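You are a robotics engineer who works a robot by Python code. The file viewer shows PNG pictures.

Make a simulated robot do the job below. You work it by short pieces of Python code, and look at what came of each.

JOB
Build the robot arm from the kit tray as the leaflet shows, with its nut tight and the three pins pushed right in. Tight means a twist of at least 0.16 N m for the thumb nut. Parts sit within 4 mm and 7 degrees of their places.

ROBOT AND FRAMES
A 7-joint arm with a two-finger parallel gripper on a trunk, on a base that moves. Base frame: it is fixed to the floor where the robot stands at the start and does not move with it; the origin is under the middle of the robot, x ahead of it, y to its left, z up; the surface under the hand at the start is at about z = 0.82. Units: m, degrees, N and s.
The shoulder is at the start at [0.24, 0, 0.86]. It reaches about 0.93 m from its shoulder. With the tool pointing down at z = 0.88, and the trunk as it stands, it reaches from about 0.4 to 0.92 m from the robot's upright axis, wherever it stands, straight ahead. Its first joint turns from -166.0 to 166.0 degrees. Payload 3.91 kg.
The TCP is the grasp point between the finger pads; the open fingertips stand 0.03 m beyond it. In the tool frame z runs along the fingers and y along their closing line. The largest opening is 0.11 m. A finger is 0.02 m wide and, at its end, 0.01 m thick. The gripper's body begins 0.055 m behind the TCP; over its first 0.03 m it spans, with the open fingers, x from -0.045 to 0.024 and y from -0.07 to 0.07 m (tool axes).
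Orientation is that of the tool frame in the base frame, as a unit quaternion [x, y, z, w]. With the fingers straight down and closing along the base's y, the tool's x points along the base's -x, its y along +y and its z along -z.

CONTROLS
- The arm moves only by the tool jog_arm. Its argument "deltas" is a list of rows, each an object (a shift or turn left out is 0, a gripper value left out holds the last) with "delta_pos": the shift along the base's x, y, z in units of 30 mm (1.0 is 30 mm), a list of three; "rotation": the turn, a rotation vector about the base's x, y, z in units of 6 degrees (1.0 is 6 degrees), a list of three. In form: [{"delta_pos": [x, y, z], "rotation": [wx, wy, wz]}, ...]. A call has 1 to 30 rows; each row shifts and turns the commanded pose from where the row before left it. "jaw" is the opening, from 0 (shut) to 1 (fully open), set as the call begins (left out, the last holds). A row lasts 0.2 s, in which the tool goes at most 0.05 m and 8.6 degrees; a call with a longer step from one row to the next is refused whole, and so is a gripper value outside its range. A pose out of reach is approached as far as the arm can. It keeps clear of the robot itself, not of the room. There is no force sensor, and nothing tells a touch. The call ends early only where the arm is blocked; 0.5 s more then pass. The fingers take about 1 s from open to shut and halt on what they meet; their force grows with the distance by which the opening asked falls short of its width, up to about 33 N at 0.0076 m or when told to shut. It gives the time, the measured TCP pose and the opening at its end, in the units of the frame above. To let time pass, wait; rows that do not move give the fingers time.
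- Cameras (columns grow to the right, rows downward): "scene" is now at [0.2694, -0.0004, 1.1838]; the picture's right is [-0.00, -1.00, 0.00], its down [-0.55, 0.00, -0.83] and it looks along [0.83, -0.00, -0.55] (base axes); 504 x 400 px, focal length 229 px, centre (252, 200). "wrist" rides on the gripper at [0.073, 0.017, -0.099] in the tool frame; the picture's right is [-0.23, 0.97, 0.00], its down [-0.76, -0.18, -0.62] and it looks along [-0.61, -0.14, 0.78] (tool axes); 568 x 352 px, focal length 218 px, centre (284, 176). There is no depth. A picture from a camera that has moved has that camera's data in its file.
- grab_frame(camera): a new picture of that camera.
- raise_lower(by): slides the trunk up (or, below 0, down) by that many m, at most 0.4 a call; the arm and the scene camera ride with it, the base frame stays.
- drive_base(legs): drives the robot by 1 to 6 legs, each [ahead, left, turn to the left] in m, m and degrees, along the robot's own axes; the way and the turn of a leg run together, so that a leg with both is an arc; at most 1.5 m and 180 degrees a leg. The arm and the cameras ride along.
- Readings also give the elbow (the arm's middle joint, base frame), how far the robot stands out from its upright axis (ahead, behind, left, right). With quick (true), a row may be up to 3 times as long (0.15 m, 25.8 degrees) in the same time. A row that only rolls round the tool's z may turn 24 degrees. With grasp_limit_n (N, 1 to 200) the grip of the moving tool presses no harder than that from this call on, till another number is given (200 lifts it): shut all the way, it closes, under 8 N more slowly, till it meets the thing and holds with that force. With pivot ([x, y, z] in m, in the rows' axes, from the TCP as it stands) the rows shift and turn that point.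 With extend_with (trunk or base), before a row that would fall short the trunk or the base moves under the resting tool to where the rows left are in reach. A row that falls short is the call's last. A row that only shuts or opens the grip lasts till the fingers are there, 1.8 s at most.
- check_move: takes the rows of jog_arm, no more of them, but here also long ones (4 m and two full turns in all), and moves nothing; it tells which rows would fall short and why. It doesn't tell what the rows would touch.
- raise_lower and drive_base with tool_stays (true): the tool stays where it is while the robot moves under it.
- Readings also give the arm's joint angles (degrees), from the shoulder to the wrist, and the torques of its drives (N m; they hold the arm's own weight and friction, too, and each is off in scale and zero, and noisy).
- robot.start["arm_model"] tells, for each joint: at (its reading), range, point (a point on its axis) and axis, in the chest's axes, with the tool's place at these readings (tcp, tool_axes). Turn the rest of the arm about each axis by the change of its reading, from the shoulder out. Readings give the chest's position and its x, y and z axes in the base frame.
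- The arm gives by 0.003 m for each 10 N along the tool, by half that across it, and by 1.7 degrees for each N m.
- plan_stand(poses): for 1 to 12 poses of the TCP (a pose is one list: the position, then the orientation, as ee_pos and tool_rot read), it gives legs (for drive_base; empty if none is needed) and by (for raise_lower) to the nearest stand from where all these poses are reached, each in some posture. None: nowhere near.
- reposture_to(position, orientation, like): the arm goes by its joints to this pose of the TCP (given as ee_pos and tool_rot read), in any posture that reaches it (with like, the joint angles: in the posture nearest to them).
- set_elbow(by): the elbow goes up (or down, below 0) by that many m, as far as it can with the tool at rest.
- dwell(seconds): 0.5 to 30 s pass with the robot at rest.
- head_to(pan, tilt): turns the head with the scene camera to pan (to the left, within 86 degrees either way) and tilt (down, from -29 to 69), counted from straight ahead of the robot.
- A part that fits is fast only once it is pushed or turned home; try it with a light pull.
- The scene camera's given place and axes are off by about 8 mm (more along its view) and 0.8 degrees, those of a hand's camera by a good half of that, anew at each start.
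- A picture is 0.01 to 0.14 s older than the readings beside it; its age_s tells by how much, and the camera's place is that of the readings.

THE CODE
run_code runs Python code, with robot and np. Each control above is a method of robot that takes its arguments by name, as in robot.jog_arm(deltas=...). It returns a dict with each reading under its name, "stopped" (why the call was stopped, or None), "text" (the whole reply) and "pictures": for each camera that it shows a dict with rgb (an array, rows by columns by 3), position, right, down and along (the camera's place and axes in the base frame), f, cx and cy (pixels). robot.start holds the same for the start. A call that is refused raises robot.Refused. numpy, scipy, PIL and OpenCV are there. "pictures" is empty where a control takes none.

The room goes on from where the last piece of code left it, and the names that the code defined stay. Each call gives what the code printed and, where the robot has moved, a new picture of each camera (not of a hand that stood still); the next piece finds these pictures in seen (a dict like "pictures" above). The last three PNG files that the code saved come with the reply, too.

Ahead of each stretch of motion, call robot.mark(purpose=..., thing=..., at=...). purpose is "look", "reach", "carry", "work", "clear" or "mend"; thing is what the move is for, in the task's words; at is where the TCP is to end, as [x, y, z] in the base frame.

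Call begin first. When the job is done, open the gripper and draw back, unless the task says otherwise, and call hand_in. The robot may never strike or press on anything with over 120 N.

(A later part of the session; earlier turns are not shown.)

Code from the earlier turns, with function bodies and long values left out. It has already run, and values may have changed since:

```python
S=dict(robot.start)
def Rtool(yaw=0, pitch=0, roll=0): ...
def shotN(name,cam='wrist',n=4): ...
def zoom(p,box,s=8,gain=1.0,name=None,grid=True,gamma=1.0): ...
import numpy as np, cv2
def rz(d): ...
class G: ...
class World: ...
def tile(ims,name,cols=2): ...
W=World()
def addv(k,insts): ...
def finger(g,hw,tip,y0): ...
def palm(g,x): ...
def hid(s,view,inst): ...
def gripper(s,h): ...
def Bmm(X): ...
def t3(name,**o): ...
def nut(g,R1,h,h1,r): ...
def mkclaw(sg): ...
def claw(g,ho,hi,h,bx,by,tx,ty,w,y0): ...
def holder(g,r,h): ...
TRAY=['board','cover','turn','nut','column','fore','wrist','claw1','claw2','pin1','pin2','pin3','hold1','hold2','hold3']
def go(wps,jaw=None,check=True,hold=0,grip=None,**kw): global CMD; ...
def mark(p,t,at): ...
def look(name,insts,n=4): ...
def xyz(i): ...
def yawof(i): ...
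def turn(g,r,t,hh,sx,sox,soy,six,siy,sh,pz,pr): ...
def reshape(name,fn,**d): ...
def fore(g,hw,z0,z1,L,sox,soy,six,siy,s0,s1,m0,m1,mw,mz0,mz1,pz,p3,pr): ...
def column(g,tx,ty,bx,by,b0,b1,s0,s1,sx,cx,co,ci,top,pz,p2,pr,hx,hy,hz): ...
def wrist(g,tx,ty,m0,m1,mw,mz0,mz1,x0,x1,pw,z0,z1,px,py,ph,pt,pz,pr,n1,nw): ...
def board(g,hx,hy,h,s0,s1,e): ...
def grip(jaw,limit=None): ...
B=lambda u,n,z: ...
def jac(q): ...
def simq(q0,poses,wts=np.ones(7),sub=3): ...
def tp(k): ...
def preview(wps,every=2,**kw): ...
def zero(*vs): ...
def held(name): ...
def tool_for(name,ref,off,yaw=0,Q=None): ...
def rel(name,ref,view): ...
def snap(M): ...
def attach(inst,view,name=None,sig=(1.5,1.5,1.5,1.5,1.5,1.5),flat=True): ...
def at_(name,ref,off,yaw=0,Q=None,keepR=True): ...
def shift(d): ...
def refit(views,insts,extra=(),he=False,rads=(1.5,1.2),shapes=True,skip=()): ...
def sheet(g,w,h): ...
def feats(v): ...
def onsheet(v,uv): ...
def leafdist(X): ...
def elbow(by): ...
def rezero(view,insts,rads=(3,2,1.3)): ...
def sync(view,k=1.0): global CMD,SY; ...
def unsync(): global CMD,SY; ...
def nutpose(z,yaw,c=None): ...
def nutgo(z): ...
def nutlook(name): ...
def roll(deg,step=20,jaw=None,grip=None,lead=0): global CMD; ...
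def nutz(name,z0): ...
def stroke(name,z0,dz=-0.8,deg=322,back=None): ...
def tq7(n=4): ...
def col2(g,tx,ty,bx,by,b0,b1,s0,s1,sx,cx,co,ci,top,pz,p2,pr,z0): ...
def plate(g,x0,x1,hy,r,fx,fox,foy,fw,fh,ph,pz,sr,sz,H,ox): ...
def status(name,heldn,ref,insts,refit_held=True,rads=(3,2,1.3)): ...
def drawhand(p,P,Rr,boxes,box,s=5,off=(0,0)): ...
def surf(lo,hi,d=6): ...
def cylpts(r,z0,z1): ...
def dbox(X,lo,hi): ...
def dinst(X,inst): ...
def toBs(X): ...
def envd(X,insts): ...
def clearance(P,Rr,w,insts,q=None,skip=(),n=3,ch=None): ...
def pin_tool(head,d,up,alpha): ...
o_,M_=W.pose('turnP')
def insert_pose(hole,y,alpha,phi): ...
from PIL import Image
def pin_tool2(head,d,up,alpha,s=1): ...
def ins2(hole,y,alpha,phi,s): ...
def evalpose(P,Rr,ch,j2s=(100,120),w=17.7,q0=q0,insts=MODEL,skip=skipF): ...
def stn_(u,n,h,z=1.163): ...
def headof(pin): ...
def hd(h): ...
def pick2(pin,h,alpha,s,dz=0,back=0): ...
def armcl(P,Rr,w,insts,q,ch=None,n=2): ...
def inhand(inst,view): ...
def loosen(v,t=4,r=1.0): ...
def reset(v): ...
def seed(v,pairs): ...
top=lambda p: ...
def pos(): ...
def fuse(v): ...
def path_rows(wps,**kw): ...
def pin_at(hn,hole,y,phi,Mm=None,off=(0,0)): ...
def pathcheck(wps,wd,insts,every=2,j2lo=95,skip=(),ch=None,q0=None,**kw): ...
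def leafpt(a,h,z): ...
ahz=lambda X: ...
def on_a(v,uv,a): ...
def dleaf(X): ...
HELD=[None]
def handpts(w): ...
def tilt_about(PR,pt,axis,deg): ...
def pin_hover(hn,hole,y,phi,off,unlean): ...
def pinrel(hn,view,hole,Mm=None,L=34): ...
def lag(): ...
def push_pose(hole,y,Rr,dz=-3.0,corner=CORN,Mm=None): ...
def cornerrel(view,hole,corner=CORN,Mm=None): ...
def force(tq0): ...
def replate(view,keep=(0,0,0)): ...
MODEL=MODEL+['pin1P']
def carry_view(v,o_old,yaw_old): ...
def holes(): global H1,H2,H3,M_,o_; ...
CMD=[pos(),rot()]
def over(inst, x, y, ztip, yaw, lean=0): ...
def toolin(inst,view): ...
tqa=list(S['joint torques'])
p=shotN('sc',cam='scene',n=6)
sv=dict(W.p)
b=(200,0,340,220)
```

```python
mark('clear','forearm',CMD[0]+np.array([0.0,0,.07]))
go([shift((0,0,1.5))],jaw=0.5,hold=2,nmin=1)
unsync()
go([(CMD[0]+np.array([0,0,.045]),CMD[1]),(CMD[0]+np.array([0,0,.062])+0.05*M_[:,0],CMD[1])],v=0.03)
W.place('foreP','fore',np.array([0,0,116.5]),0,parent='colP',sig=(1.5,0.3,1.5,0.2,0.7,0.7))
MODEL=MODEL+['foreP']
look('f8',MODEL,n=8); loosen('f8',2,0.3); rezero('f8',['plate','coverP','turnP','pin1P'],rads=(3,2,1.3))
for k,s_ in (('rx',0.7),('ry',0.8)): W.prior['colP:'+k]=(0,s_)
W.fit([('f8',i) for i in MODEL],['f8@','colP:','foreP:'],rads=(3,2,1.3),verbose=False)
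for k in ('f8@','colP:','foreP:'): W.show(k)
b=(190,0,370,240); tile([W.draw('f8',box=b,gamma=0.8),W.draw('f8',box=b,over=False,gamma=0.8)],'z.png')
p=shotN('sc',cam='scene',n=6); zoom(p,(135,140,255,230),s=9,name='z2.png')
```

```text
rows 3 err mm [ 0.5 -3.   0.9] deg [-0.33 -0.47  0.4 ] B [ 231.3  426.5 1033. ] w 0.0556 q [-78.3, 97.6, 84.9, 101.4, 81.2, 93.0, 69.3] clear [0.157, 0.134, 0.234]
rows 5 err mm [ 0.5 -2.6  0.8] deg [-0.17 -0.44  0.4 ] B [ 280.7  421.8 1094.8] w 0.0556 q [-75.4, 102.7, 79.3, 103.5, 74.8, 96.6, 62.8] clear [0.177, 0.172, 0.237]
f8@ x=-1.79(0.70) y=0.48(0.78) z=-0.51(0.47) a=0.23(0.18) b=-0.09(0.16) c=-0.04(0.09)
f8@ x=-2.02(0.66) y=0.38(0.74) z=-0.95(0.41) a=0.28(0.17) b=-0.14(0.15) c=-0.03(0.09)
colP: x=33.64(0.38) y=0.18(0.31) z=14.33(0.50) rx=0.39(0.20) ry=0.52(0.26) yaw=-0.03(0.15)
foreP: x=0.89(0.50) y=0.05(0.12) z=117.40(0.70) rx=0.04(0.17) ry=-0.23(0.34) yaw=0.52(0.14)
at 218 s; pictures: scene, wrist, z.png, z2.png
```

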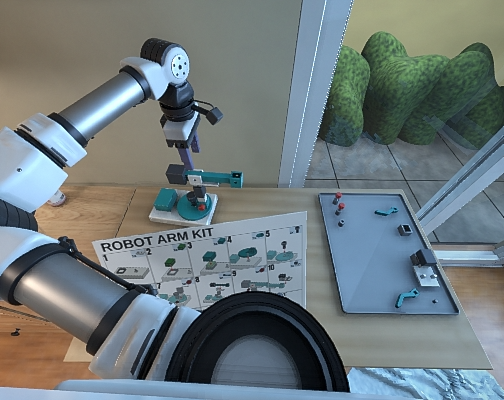

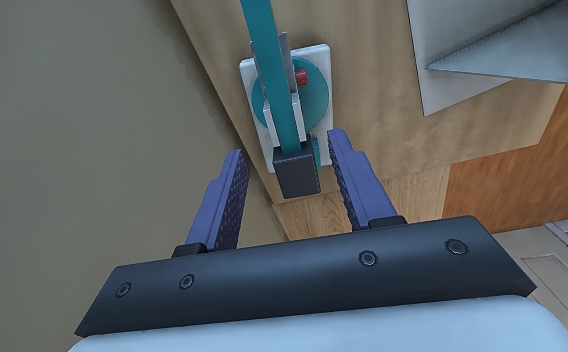

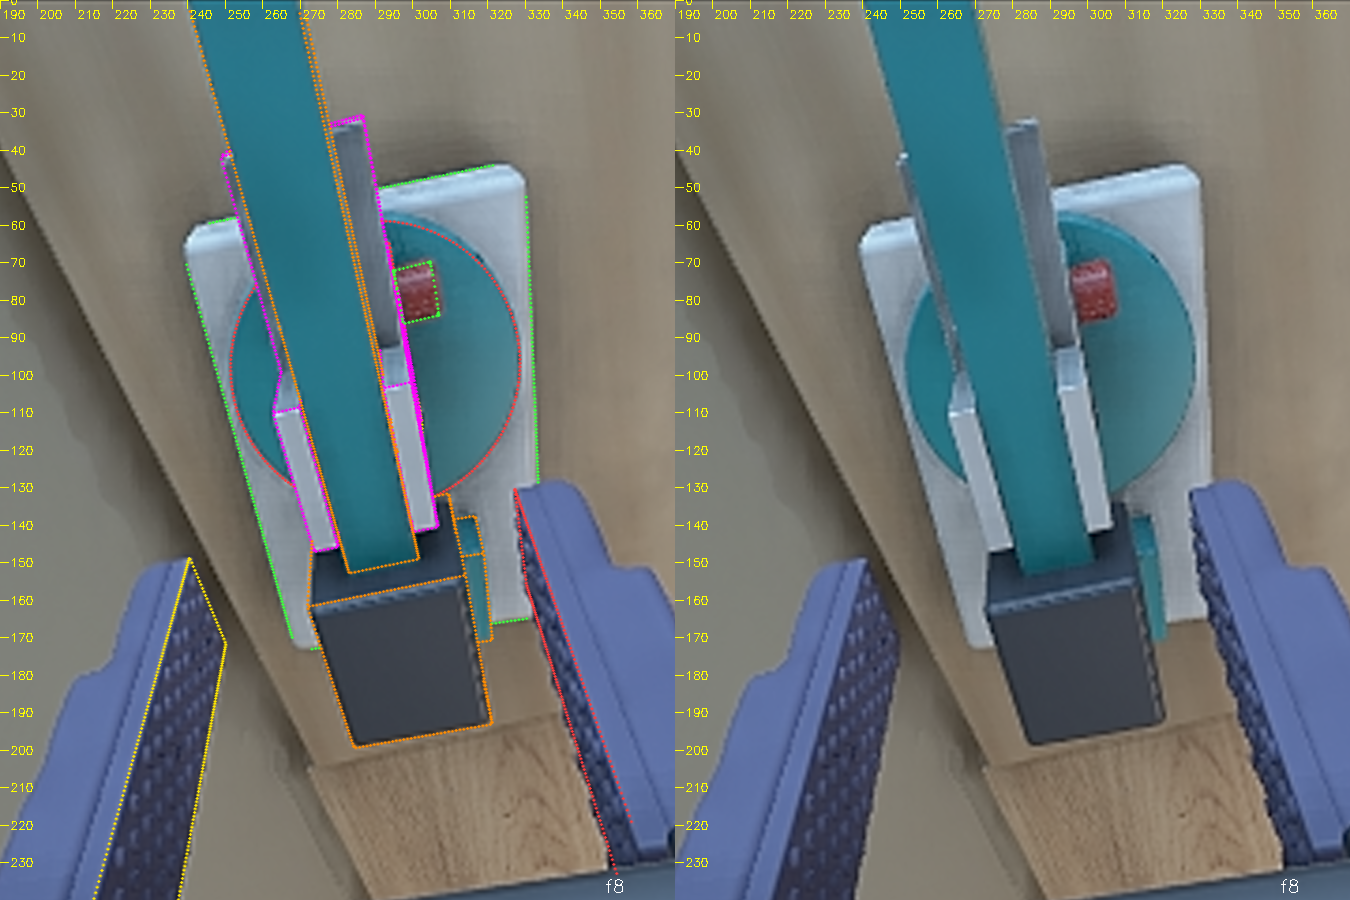

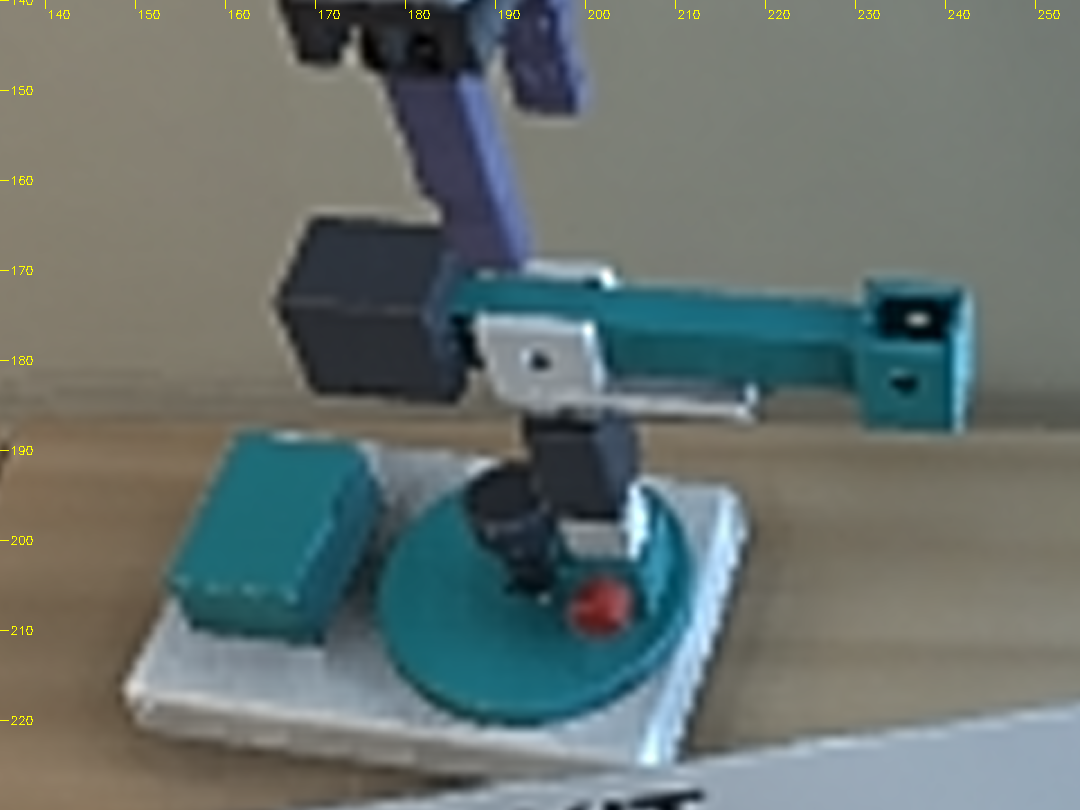

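```python
holes()
AL=74;HP=45;XH=7.0
Pp,Rp=pick2('pin2',HP,AL,-1)
hov=Pp+np.array([0,0,.022])-Rp.apply([0,0,.022])
w7=[(B(600,402,1090),Rtool(170,-6)),(B(745,420,990),Rtool(215,-42)),(hov,Rtool(HP+180,-68))]
rows=pathcheck(w7,44,MODEL+TRAY,every=2,j2lo=95); print(len(rows),robot.check_move(deltas=rows[:30])['text'])
```

```text
0 [300, 421, 1094] [-74, 103, 79, 105, 74, 96, 56] 77 | low [-72, 95, 73, 105, 80, 104, 54] 0.0 [(48, 'fing', 'colP'), (51, 'fing', 'foreP')]
2 [380, 416, 1093] [-68, 106, 80, 110, 71, 92, 30] 85 | low [-66, 95, 73, 110, 79, 102, 28] 0.0 [(45, 'fing', 'foreP'), (69, 'body', 'wall')]
4 [459, 411, 1092] [-61, 109, 81, 113, 70, 87, 5] 94 | low [-57, 95, 72, 113, 79, 101, 2] 0.0 [(54, 'fing', 'foreP'), (70, 'upper', 'leaf')]
6 [539, 406, 1091] [-51, 113, 83, 114, 69, 82, -19] 104 | low [-47, 95, 73, 114, 81, 99, -23] 0.0 [(65, 'upper', 'leaf'), (77, 'cam', 'wall')]
8 [605, 404, 1082] [-42, 116, 87, 114, 72, 76, -41] 121 | low [-39, 95, 74, 114, 86, 97, -45] 0.0 [(62, 'upper', 'leaf'), (70, 'cam', 'wall')]
10 [647, 408, 1058] [-36, 119, 93, 117, 82, 69, -64] 149 | low [-34, 95, 79, 117, 97, 93, -64] 0.0 [(60, 'upper', 'leaf'), (74, 'cam', 'wall')]
12 [685, 413, 1032] [-26, 121, 100, 119, 96, 68, -89] 136 | low [-27, 95, 85, 119, 110, 93, -83] 0.0 [(56, 'upper', 'leaf'), (84, 'cam', 'wall')]
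14 [722, 417, 1005] [-14, 119, 108, 117, 107, 74, -112] 122 | low [-18, 95, 92, 117, 122, 96, -101] 0.0 [(53, 'upper', 'leaf'), (71, 'forearm', 'leaf')]
16 [743, 411, 971] [-2, 115, 117, 115, 117, 85, -130] 104 | low [-10, 95, 101, 115, 132, 102, -118] 0.0 [(48, 'forearm', 'leaf'), (49, 'upper', 'leaf')]
18 [744, 391, 925] [9, 109, 127, 113, 125, 99, -145] 82 | low [0, 95, 115, 113, 139, 110, -134] 0.0 [(32, 'forearm', 'leaf'), (33, 'fing', 'pin2')]
20 [743, 382, 905] [14, 105, 131, 110, 127, 105, -151] 75 | low [6, 95, 122, 110, 138, 114, -142] 0.0 [(23, 'fing', 'pin2'), (34, 'forearm', 'leaf')]
21 every row is in reach
at 218 s; pictures: scene, wrist
```

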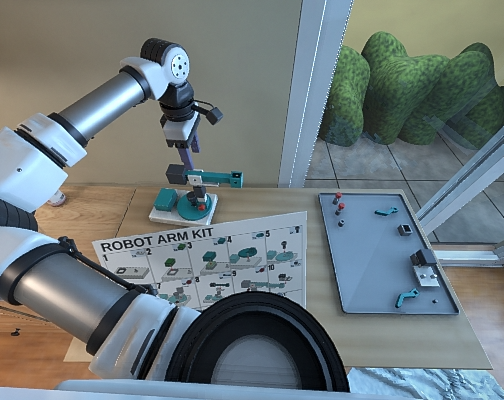

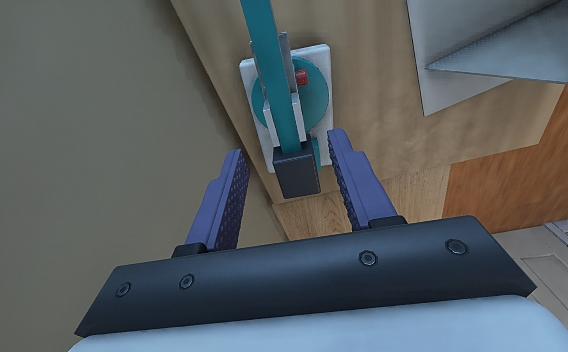

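```python
mark('reach','pin 2',Pp)
w7=[(B(600,402,1090),Rtool(170,-6)),(B(750,420,990),Rtool(215,-42)),(hov,Rtool(HP+180,-68)),(Pp,Rp)]
go(w7,jaw=0.4,blend=0.05)
TR3=['pin2','hold2','pin3','hold3','hold1','claw2']
look('p2a',TR3,n=6); loosen('p2a',2,0.3); rezero('p2a',TR3,rads=(4,2,1.3))
print(inhand('pin2','p2a'))
im=W.draw('p2a',box=(220,60,568,260),size=1300); Image.fromarray(im).save('z2.png')
```

```text
rows 22 err mm [ 0.7 -1.6  1.5] deg [ 0.15 -0.45  0.18] B [738.  401.7 878.4] w 0.0443 q [10.3, 95.1, 130.0, 105.1, 140.5, 112.1, -146.3] clear [0.084, 0.082, 0.249]
p2a@ x=0.76(0.17) y=0.82(0.22) z=0.67(0.31) a=-0.32(0.13) b=0.07(0.15) c=0.01(0.10)
(array([-8.02, -2.21, 28.23]), array([ 0.962,  0.008, -0.272]))
at 223 s; pictures: scene, wrist, z2.png
```

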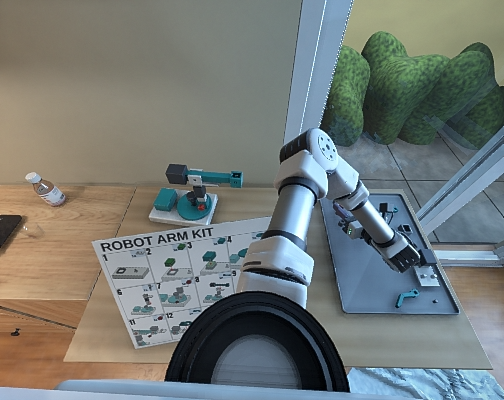

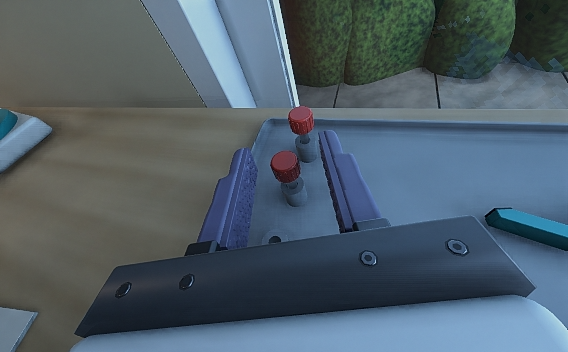

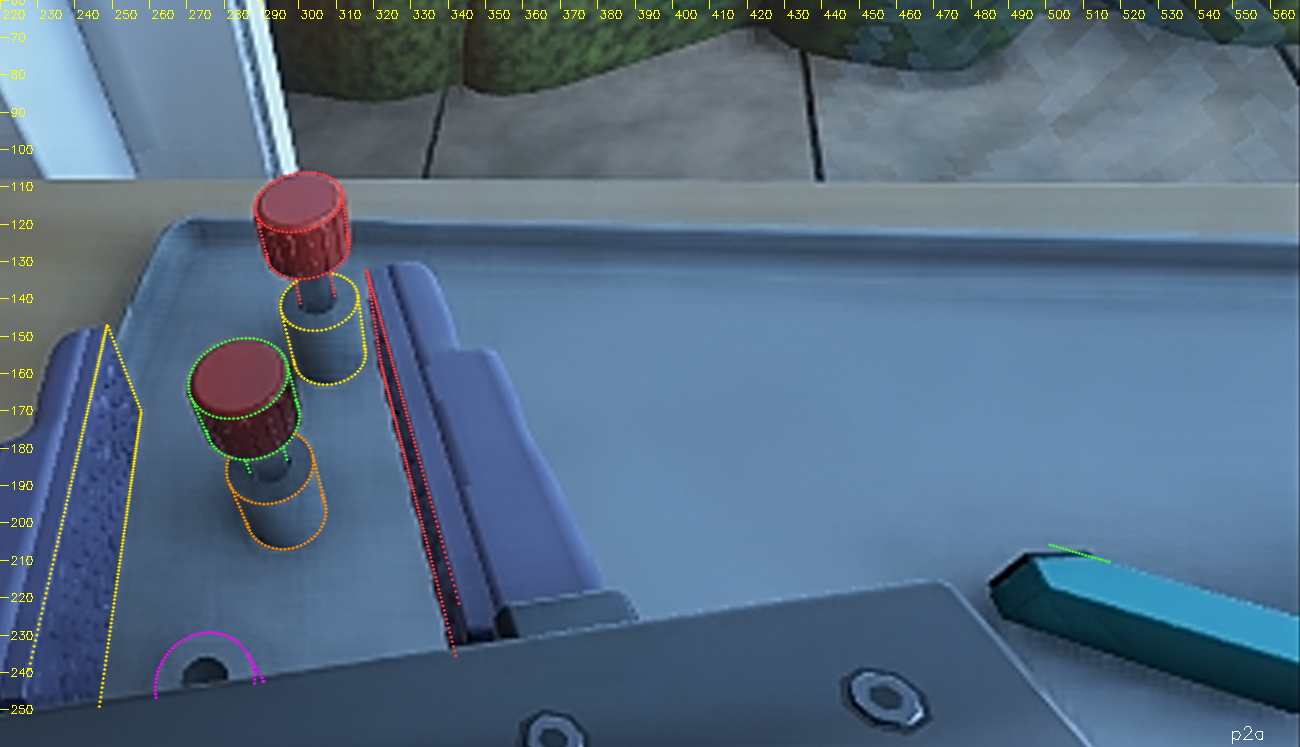

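```python
sync('p2a',1.0); XH=6.0
Pp,Rp=pick2('pin2',HP,AL,-1)
go([(Pp,Rp)],nmin=1,jaw=0.0,hold=4)
look('p2b',TR3,n=6); loosen('p2b',2,0.3); rezero('p2b',TR3[1:],rads=(3,2,1.3))
print(inhand('pin2','p2b'))
attach('pin2','p2b',flat=False,sig=(0.5,0.2,0.5,0.3,0.7,0.3)); TRAY.remove('pin2'); HELD[0]='pin2H'; holes()
Pi,Ri=pin_at('pin2H',H2,-56,0); mark('carry','pin 2',Pi)
if 0.015<S['width']<0.018:
    go([shift((0,0,30))],v=0.015)
    look('p2c',['pin2H']+TR3[1:],n=6); loosen('p2c',2,0.3); rezero('p2c',TR3[1:])
    b=(250,110,330,225); tile([W.draw('p2b',box=b),W.draw('p2c',box=b),W.draw('p2c',box=b,over=False)],'z2.png',cols=3)
unsync()
Pm,Rm_=pin_hover('pin2H',H2,-60,0,(0,45),10)
w8=[(B(760,420,1000),Rtool(212,-42)),(B(700,400,1085),Rtool(140,-8)),(B(450,375,1105),Rtool(60,0)),(np.r_[Pm[:2],1.10],Rm_),(Pm,Rm_),(Pi,Ri)]
rows=pathcheck(w8,17,MODEL+TRAY,every=2,j2lo=92,w=8,blend=0.05); print(len(rows),robot.check_move(deltas=rows[:30])['text'])
```

```text
offset [ 0.97 -2.91  1.34] [-0.16 -0.47  0.21]
rows 5 err mm [ 0.4  1.3 -0.9] deg [0.34 0.42 0.26] B [735.4 402.5 875. ] w 0.0163 q [10.6, 96.6, 130.6, 105.9, 138.7, 111.2, -146.5] clear [0.084, 0.084, 0.248]
p2b@ x=1.27(0.24) y=0.57(0.35) z=0.64(0.38) a=-0.16(0.19) b=-0.03(0.24) c=0.14(0.14)
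(array([-5.37, -0.16, 26.57]), array([ 0.961, -0.007, -0.277]))
rows 4 err mm [-0.9  1.3 -0.2] deg [0.26 0.42 0.4 ] B [734.9 401.3 905.7] w 0.0163 q [9.1, 99.8, 128.2, 108.7, 137.1, 112.1, -145.1] clear [0.1, 0.092, 0.245]
p2c@ x=1.88(0.39) y=0.12(0.42) z=0.54(0.58) a=0.02(0.29) b=-0.06(0.27) c=0.03(0.23)
0 [737, 404, 917] [7, 102, 125, 111, 136, 108, -143] 51 | low [2, 93, 118, 111, 146, 115, -135] 0.0 [(20, 'pin', 'hold2'), (21, 'forearm', 'leaf')]
2 [749, 412, 961] [-2, 108, 114, 114, 127, 95, -130] 77 | low [-7, 92, 103, 114, 140, 108, -119] 0.0 [(27, 'upper', 'leaf'), (29, 'forearm', 'leaf')]
4 [756, 418, 999] [-10, 111, 105, 113, 116, 84, -114] 106 | low [-13, 92, 92, 114, 129, 101, -104] 0.0 [(32, 'upper', 'leaf'), (54, 'forearm', 'leaf')]
6 [747, 416, 1019] [-17, 113, 99, 115, 108, 77, -95] 114 | low [-18, 92, 86, 115, 121, 96, -87] 0.0 [(35, 'upper', 'leaf'), (69, 'forearm', 'leaf')]
8 [734, 411, 1036] [-23, 113, 95, 115, 99, 72, -74] 116 | low [-22, 92, 81, 115, 112, 92, -68] 0.0 [(37, 'upper', 'leaf'), (87, 'forearm', 'leaf')]
10 [722, 407, 1053] [-26, 112, 90, 112, 89, 72, -51] 114 | low [-24, 92, 77, 113, 102, 92, -50] 0.0 [(38, 'upper', 'leaf'), (90, 'forearm', 'leaf')]
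12 [710, 403, 1071] [-28, 110, 86, 108, 79, 77, -30] 109 | low [-25, 92, 74, 109, 93, 95, -32] 0.0 [(40, 'upper', 'leaf'), (91, 'forearm', 'leaf')]
14 [689, 399, 1085] [-29, 108, 83, 105, 73, 83, -11] 105 | low [-26, 92, 71, 106, 86, 100, -15] 0.0 [(41, 'upper', 'leaf'), (87, 'body', 'wall')]
16 [643, 394, 1090] [-36, 107, 80, 108, 71, 87, 7] 101 | low [-32, 92, 70, 109, 82, 102, 4] 0.0 [(42, 'upper', 'leaf'), (86, 'forearm', 'leaf')]
18 [593, 389, 1094] [-42, 105, 77, 111, 71, 91, 26] 97 | low [-39, 92, 69, 112, 80, 104, 23] 0.0 [(43, 'upper', 'leaf'), (78, 'forearm', 'leaf')]
20 [544, 384, 1098] [-49, 103, 75, 113, 71, 96, 45] 93 | low [-45, 92, 68, 114, 78, 106, 42] 0.0 [(44, 'upper', 'leaf'), (68, 'forearm', 'leaf')]
22 [494, 379, 1101] [-55, 100, 72, 115, 72, 100, 65] 88 | low [-52, 92, 67, 116, 77, 108, 62] 0.0 [(46, 'upper', 'leaf'), (59, 'forearm', 'leaf')]
24 [440, 373, 1104] [-62, 98, 70, 117, 74, 104, 86] 82 | low [-60, 92, 66, 118, 77, 110, 84] 0.0 [(49, 'upper', 'leaf'), (51, 'forearm', 'leaf')]
26 [372, 363, 1103] [-71, 94, 67, 119, 77, 107, 110] 73 | low [-71, 92, 66, 120, 78, 108, 109] 0.0 [(52, 'pin', 'foreP'), (59, 'fing', 'foreP')]
28 [301, 353, 1101] [-80, 90, 65, 119, 81, 108, 136] 73 | low [-82, 92, 67, 120, 79, 105, 136] 0.0 [(52, 'pin', 'colP'), (55, 'pin', 'foreP')]
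30 [268, 348, 1057] [-86, 83, 68, 122, 89, 105, 149] 51 | low [-90, 92, 74, 123, 84, 95, 150] 0.0 [(13, 'pin', 'colP'), (20, 'pin', 'foreP')]
32 [268, 347, 1023] [-91, 77, 71, 128, 97, 99, 151] 30 | low [-95, 92, 80, 129, 90, 83, 150] 0.0 [(5, 'pin', 'colP'), (11, 'pin', 'foreP')]
33 every row is in reach
at 225 s; pictures: scene, wrist, z2.png
```

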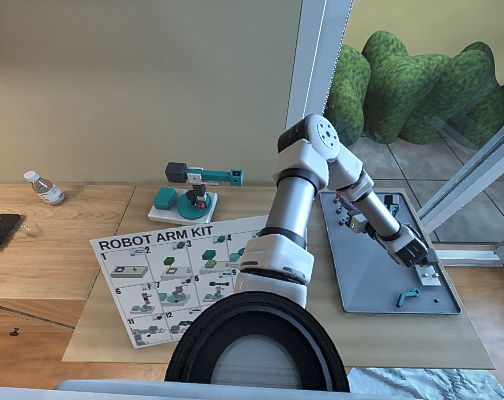

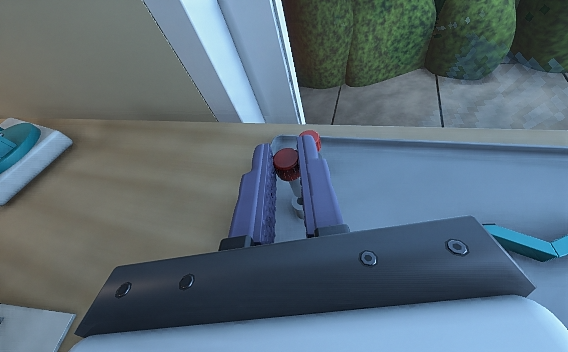

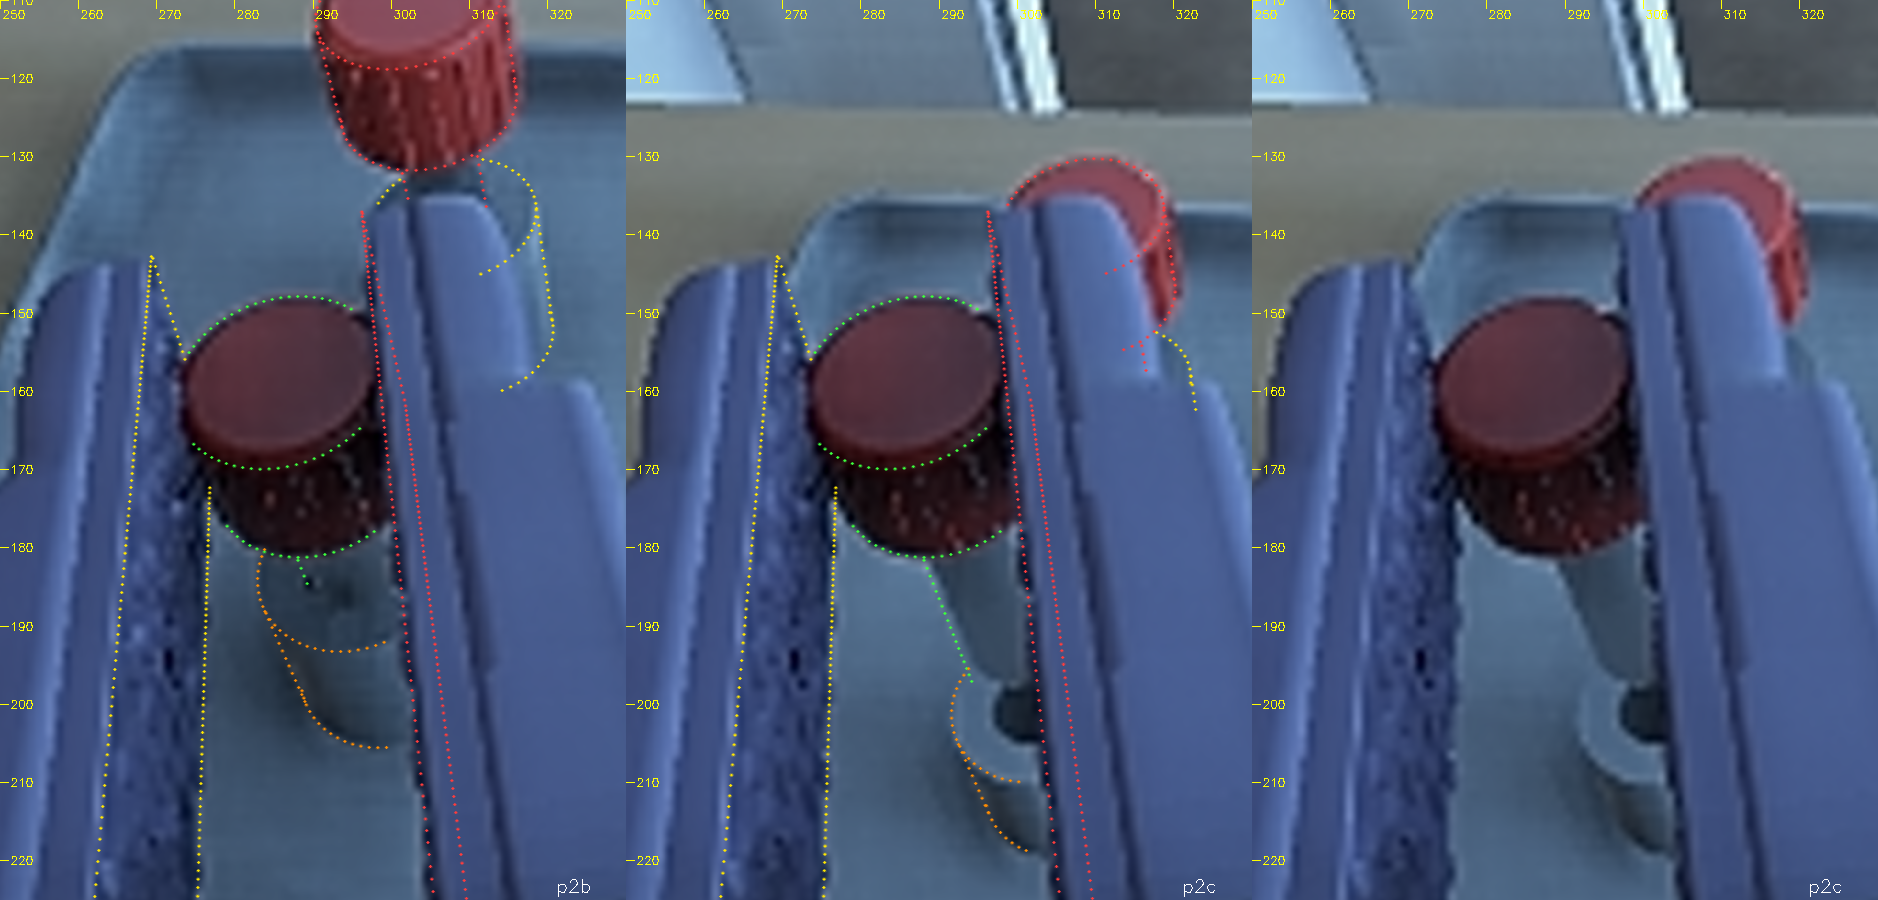

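```python
def square_pin(hn):
    th,Mh=held(hn); d=Mh[:,2].copy(); d[1]=0; d/=np.linalg.norm(d); c=th+6.5*Mh[:,2]; c[1]=0
    R0=np.stack([np.cross([0,1.,0],d),[0,1.,0],d],1)
    W.place(hn,'pin',c-6.5*d,0,parent='tool',R0=R0,sig=(0.5,0.2,0.5,0.3,0.7,0.3))
square_pin('pin2H'); print(held('pin2H'))
Pm,Rm_=pin_hover('pin2H',H2,-62,0,(0,52),10)
w8=[(B(760,420,1000),Rtool(212,-42)),(B(700,400,1085),Rtool(140,-8)),(B(450,375,1100),Rtool(60,0)),(Pm,Rm_)]
go(w8,w=8,blend=0.05)
elbow(0.12)
look('p2d',MODEL+['pin2H'],n=8); loosen('p2d',2,0.3); rezero('p2d',MODEL,rads=(4,2,1.3))
Image.fromarray(W.draw('p2d',box=(180,20,420,250),gamma=0.7,size=1100)).save('z.png')
```

```text
(array([-11.6113,   0.    ,  28.3764]), array([[-0.2772,  0.    ,  0.9608],
       [ 0.    ,  1.    ,  0.    ],
       [-0.9608,  0.    , -0.2772]]))
rows 31 err mm [-0.5  0.2 -0.3] deg [-0.14  0.13 -0.21] B [ 267.6  345.4 1077.5] w 0.0163 q [-88.4, 94.1, 71.8, 120.4, 79.8, 98.3, 149.9] clear [0.187, 0.147, 0.159]
elbow [-92.8, 112.3, 81.5, 120.5, 68.8, 80.3, 154.9] [0.254, 0.203, 0.157]
p2d@ x=-1.51(0.17) y=-2.04(0.20) z=0.25(0.10) a=0.71(0.04) b=0.08(0.05) c=0.23(0.05)
at 234 s; pictures: scene, wrist, z.png
```

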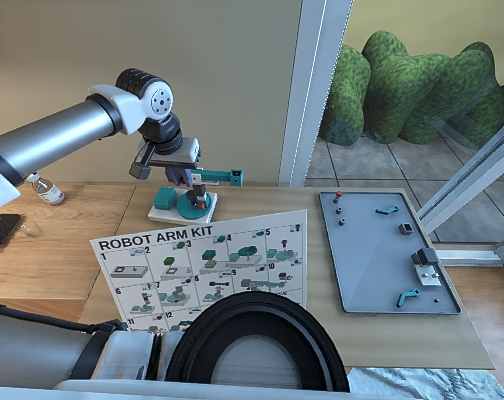

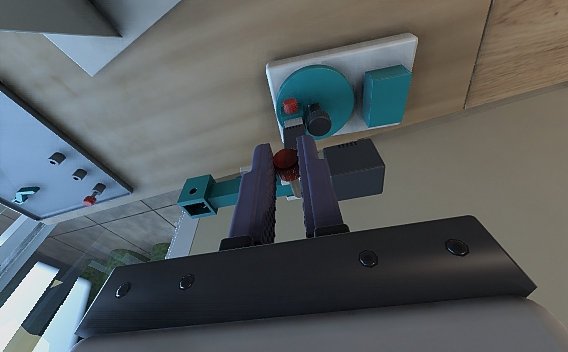

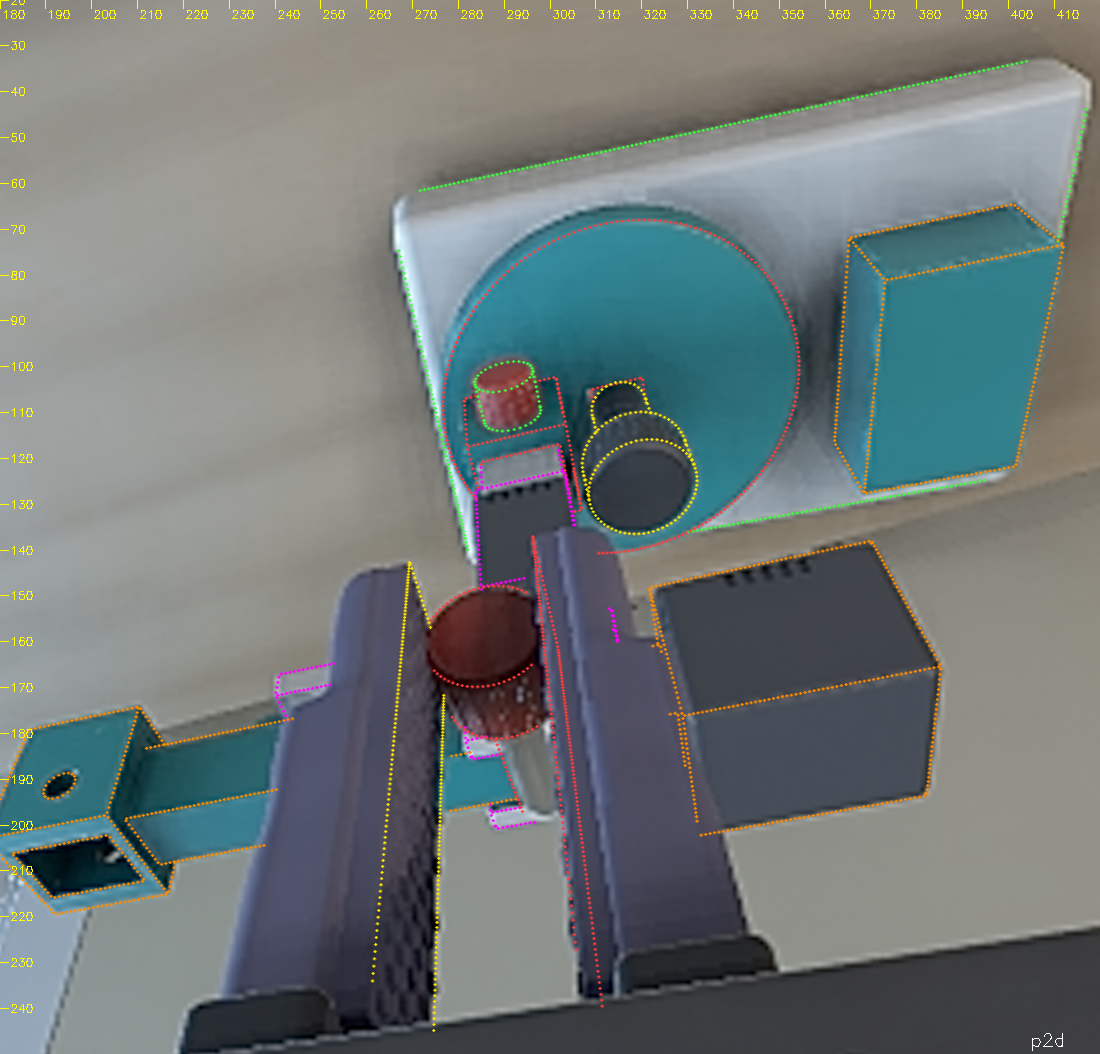

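```python
def joint(views,parts,base=('plate','coverP','turnP','nutP','pin1P'),rads=(2,1.3),extra=()):
    prs=[(v,i) for v in views for i in list(base)+list(parts) if i in W.views[v]['insts']]
    W.fit(prs,[v+'@' for v in views]+[p+':' for p in parts]+list(extra),rads=rads,verbose=False)
    for k in [v+'@' for v in views]+[p+':' for p in parts]+list(extra): W.show(k)
joint(['f8','p2d'],['colP','foreP']); holes()
Mc=W.pose('colP')[1]
sync('p2d',0.5)
go([pin_at('pin2H',H2,-56,0,Mm=Mc)],v=0.018,w=4)
look('p2e',MODEL+['pin2H'],n=8); loosen('p2e',2,0.3); rezero('p2e',MODEL,rads=(4,2,1.3))
joint(['f8','p2d','p2e'],['colP','foreP']); holes(); Mc=W.pose('colP')[1]
pinrel('pin2H','p2e',H2,Mm=Mc)
b=(255,135,345,235); tile([W.draw('p2e',box=b,gamma=0.6),W.draw('p2e',box=b,over=False,gamma=0.6)],'z.png')
Image.fromarray(W.draw('p2e',box=(130,0,480,260),gamma=0.7,size=1300)).save('z2.png')
```

```text
f8@ x=-1.82(0.45) y=1.97(0.45) z=-0.50(0.31) a=-0.07(0.11) b=-0.10(0.11) c=-0.01(0.08)
p2d@ x=-1.49(0.40) y=0.15(0.42) z=0.21(0.28) a=0.29(0.10) b=0.07(0.10) c=0.14(0.07)
colP: x=33.58(0.30) y=0.25(0.28) z=14.51(0.32) rx=0.23(0.15) ry=0.18(0.18) yaw=0.02(0.14)
foreP: x=0.34(0.17) y=0.08(0.10) z=117.02(0.26) rx=-0.01(0.15) ry=-0.15(0.18) yaw=0.53(0.13)
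offset [-1.73 -0.92  0.61] [ 0.02  0.22 -0.04]
rows 5 err mm [ 1.9 -0.2 -0.2] deg [-0.08 -0.07 -0.15] B [ 268.4  349.4 1022.5] w 0.0163 q [-96.6, 103.0, 85.8, 128.7, 85.4, 70.9, 149.9] clear [0.246, 0.143, 0.129]
p2e@ x=-1.91(0.12) y=0.68(0.12) z=1.21(0.07) a=0.04(0.03) b=0.34(0.05) c=0.06(0.05)
f8@ x=-1.56(0.37) y=1.97(0.35) z=-0.26(0.27) a=-0.08(0.08) b=-0.04(0.09) c=0.01(0.07)
p2d@ x=-1.18(0.33) y=0.39(0.31) z=0.37(0.19) a=0.25(0.07) b=0.17(0.08) c=0.09(0.06)
p2e@ x=-1.77(0.25) y=0.77(0.23) z=1.33(0.18) a=0.02(0.07) b=0.41(0.08) c=0.04(0.06)
colP: x=33.72(0.23) y=0.13(0.25) z=13.89(0.19) rx=0.10(0.13) ry=0.16(0.13) yaw=0.17(0.13)
foreP: x=0.18(0.12) y=0.01(0.09) z=117.79(0.11) rx=-0.05(0.14) ry=-0.00(0.12) yaw=0.40(0.12)
p2e head [  0.19 -56.36   1.69] tip [  0.39 -22.37   1.56] tilt x,z deg [ 0.34 -0.22]
at 235 s; pictures: scene, wrist, z.png, z2.png
```

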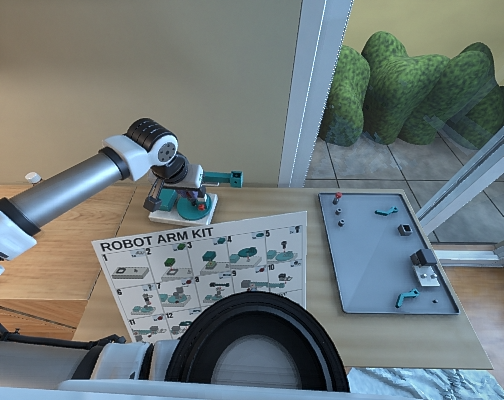

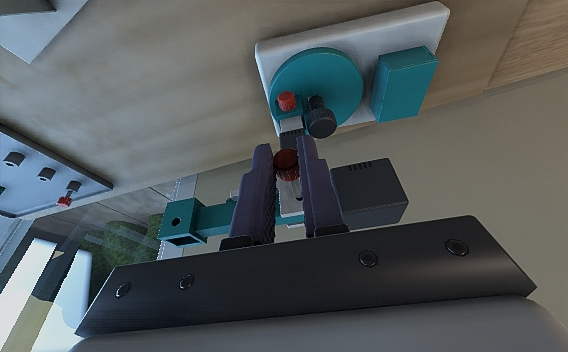

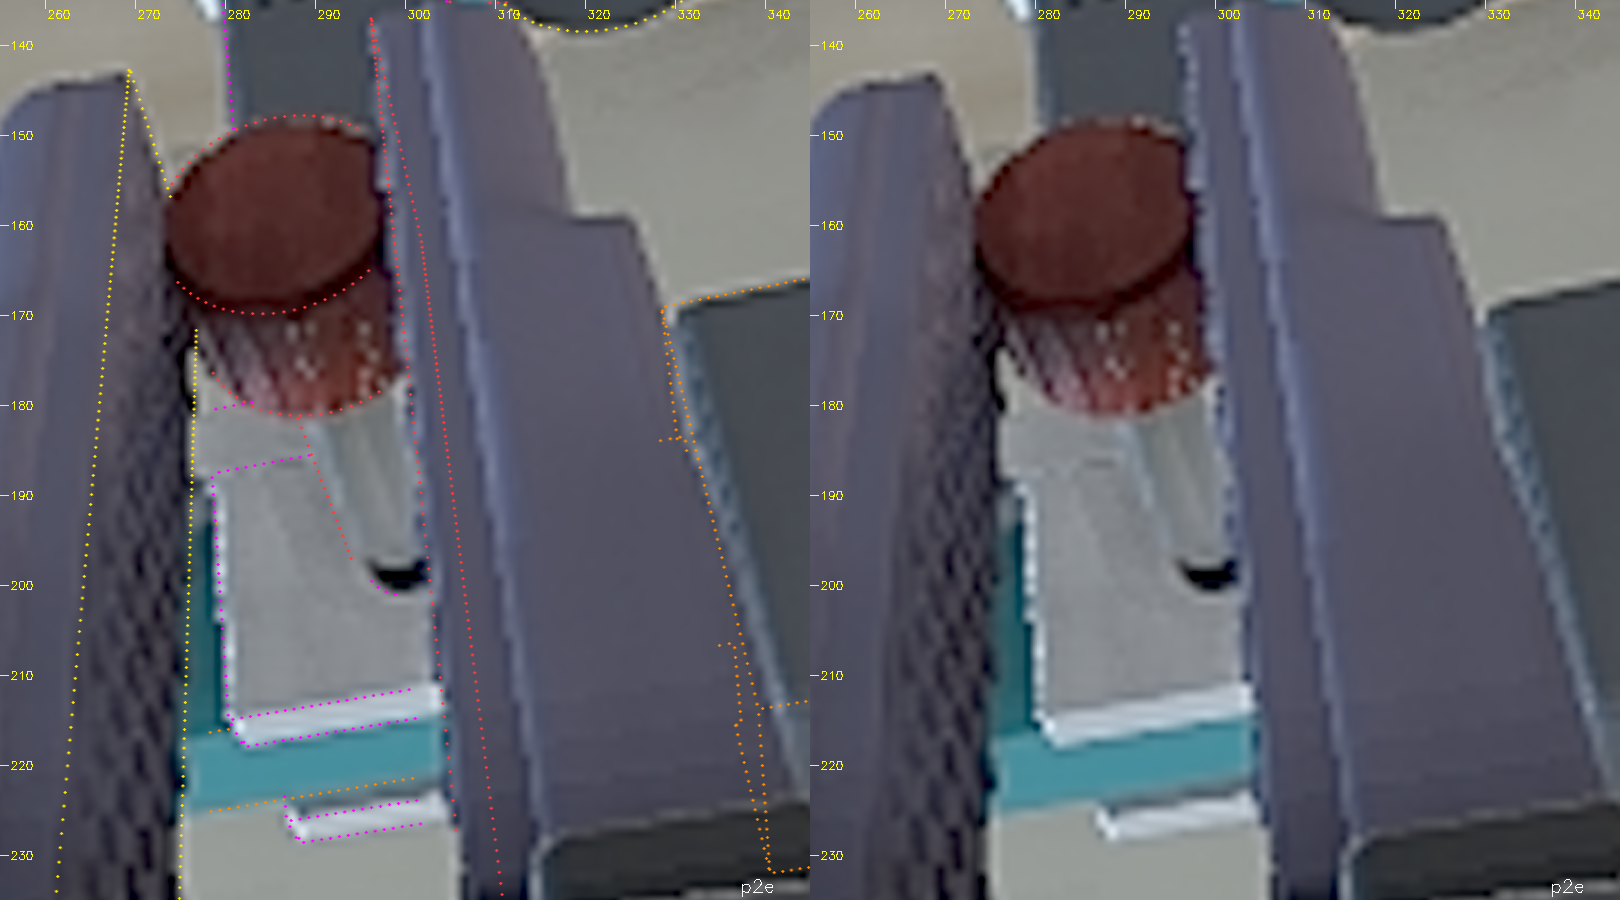

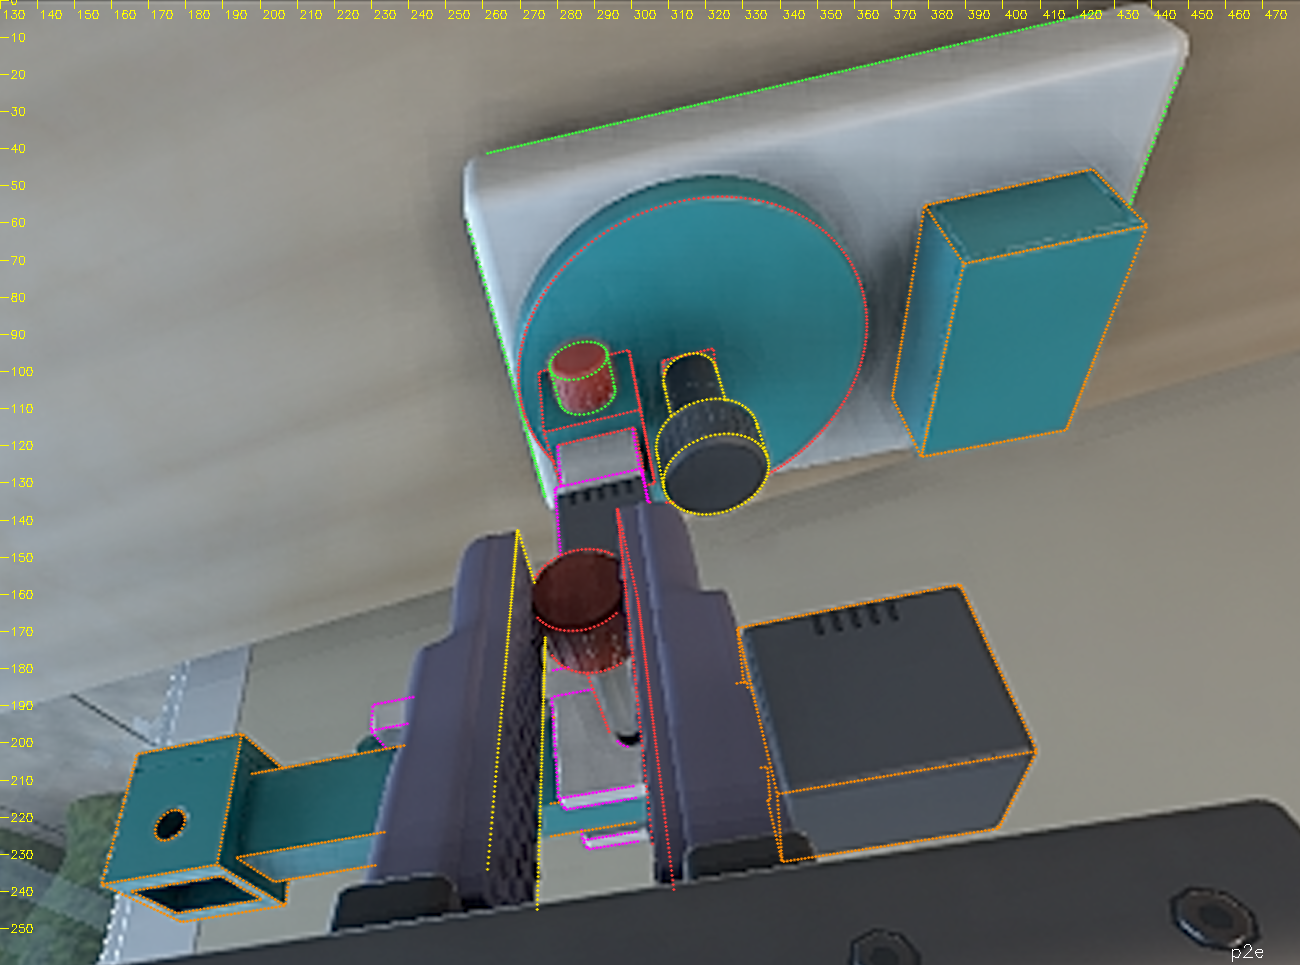

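```python
sync('p2e',1.0)
mark('work','pin 2',pin_at('pin2H',H2,-22,0,Mm=Mc)[0])
go([pin_at('pin2H',H2,-51.5,0,Mm=Mc,off=(0,-0.3))],v=0.003)
look('p2f',MODEL+['pin2H'],n=8); loosen('p2f',2,0.3); rezero('p2f',MODEL,rads=(3,2,1.3))
pinrel('pin2H','p2f',H2,Mm=Mc); tq0=list(S['joint torques'])
b=(270,165,320,230); tile([W.draw('p2f',box=b,gamma=0.8),W.draw('p2f',box=b,over=False,gamma=0.8)],'z.png')
```

```text
offset [-0.7  -1.21  1.67] [-0.06  0.35 -0.18]
rows 4 err mm [ 0.3 -1.6 -2. ] deg [-0.02 -0.18 -0.3 ] B [ 269.7  352.1 1020. ] w 0.0163 q [-95.9, 102.9, 86.2, 128.2, 85.7, 70.7, 149.7] clear [0.243, 0.142, 0.133]
p2f@ x=-0.98(0.11) y=1.46(0.11) z=1.00(0.06) a=0.04(0.03) b=0.26(0.04) c=0.02(0.05)
p2f head [  0.15 -52.76  -1.32] tip [  0.32 -18.76  -1.36] tilt x,z deg [ 0.3  -0.07]
at 236 s; pictures: scene, wrist, z.png
```

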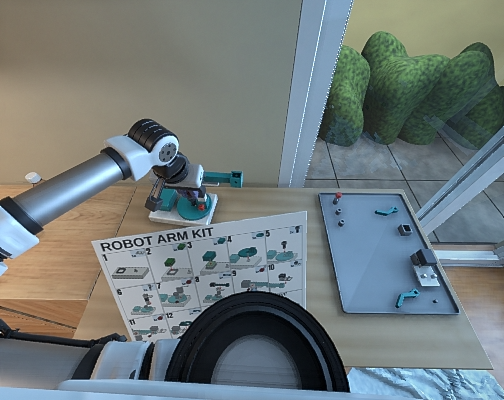

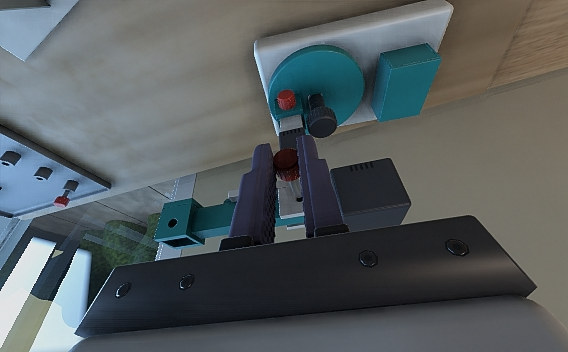

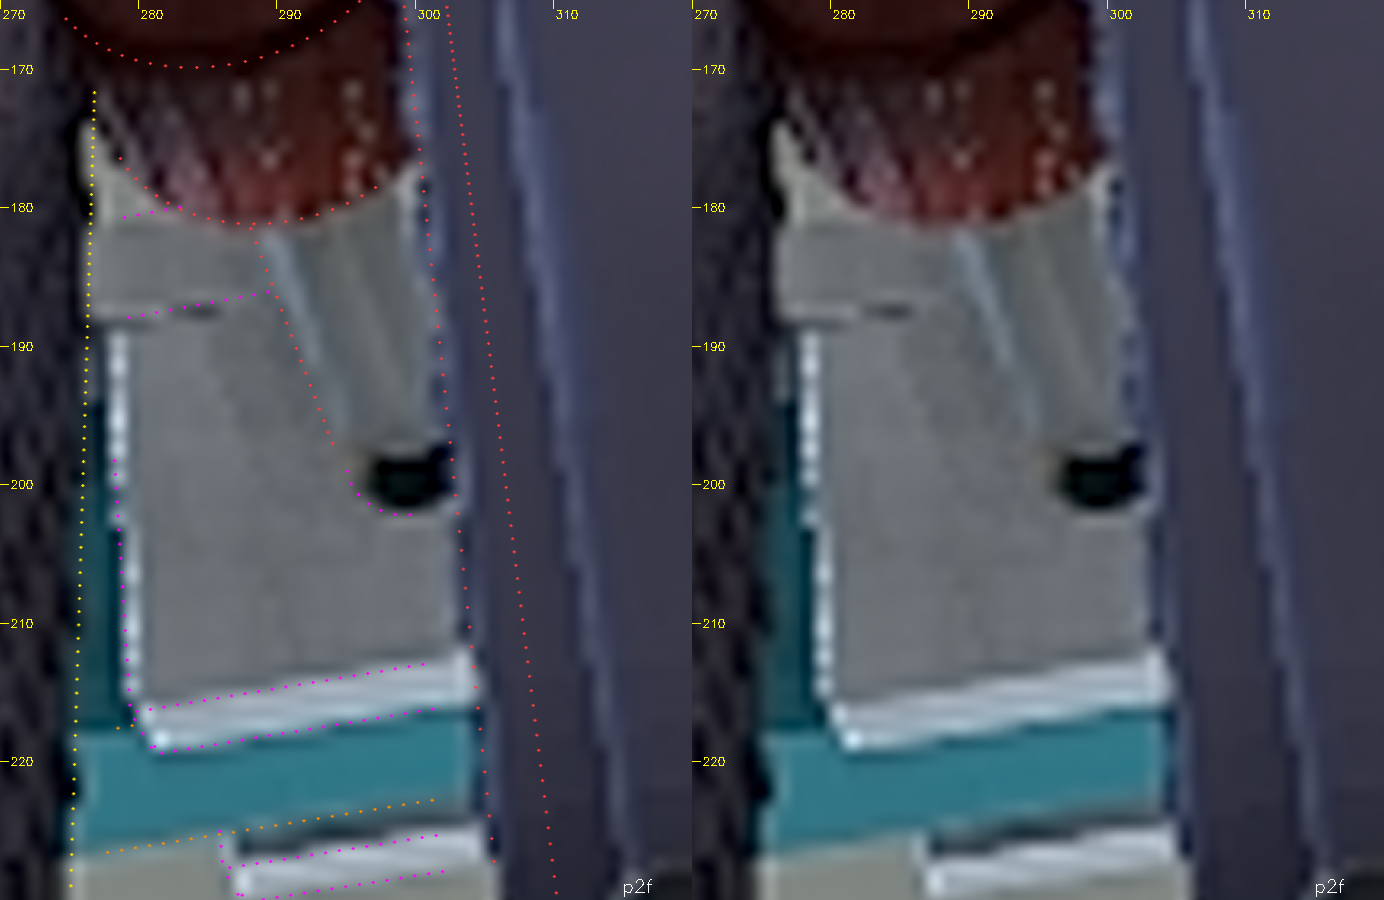

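```python
sync('p2f',0.7)
go([pin_at('pin2H',H2,-50.5,0,Mm=Mc,off=(-0.1,-0.3)),pin_at('pin2H',H2,-45,0,Mm=Mc,off=(-0.1,-0.3))],v=0.003,blend=0.001)
def chk(name,hn,Hh,Mm,box=(270,150,320,225)):
    look(name,MODEL+[hn],n=8); loosen(name,2,0.3); rezero(name,MODEL,rads=(3,2,1.3))
    h,d=pinrel(hn,name,Hh,Mm=Mm); t,_=W.tool(name); print('fit-cmd',np.round(Mm.T@(t-CMD[0]*1000),2),'force',force(tq0)[0])
    tile([W.draw(name,box=box,gamma=0.8),W.draw(name,box=box,over=False,gamma=0.8)],'z.png'); return h
chk('p2g','pin2H',H2,Mc)
```

```text
offset [-1.84 -1.66  0.67] [-0.05  0.05 -0.3 ]
rows 5 err mm [ 0.3 -0.5 -0.7] deg [ 0.22 -0.62  0.18] B [ 269.2  359.  1021.2] w 0.0163 q [-95.0, 102.9, 86.4, 127.4, 86.2, 70.5, 149.0] clear [0.239, 0.143, 0.138]
p2g@ x=-2.48(0.10) y=0.30(0.12) z=0.06(0.06) a=0.24(0.03) b=-0.41(0.04) c=0.02(0.05)
p2g head [ -0.2  -47.46  -0.61] tip [ -0.29 -13.47   0.02] tilt x,z deg [-0.15  1.06]
fit-cmd [-0.03 -2.9  -0.66] force [-0.1  1.5 -1.5]
at 237 s; pictures: scene, wrist, z.png
```

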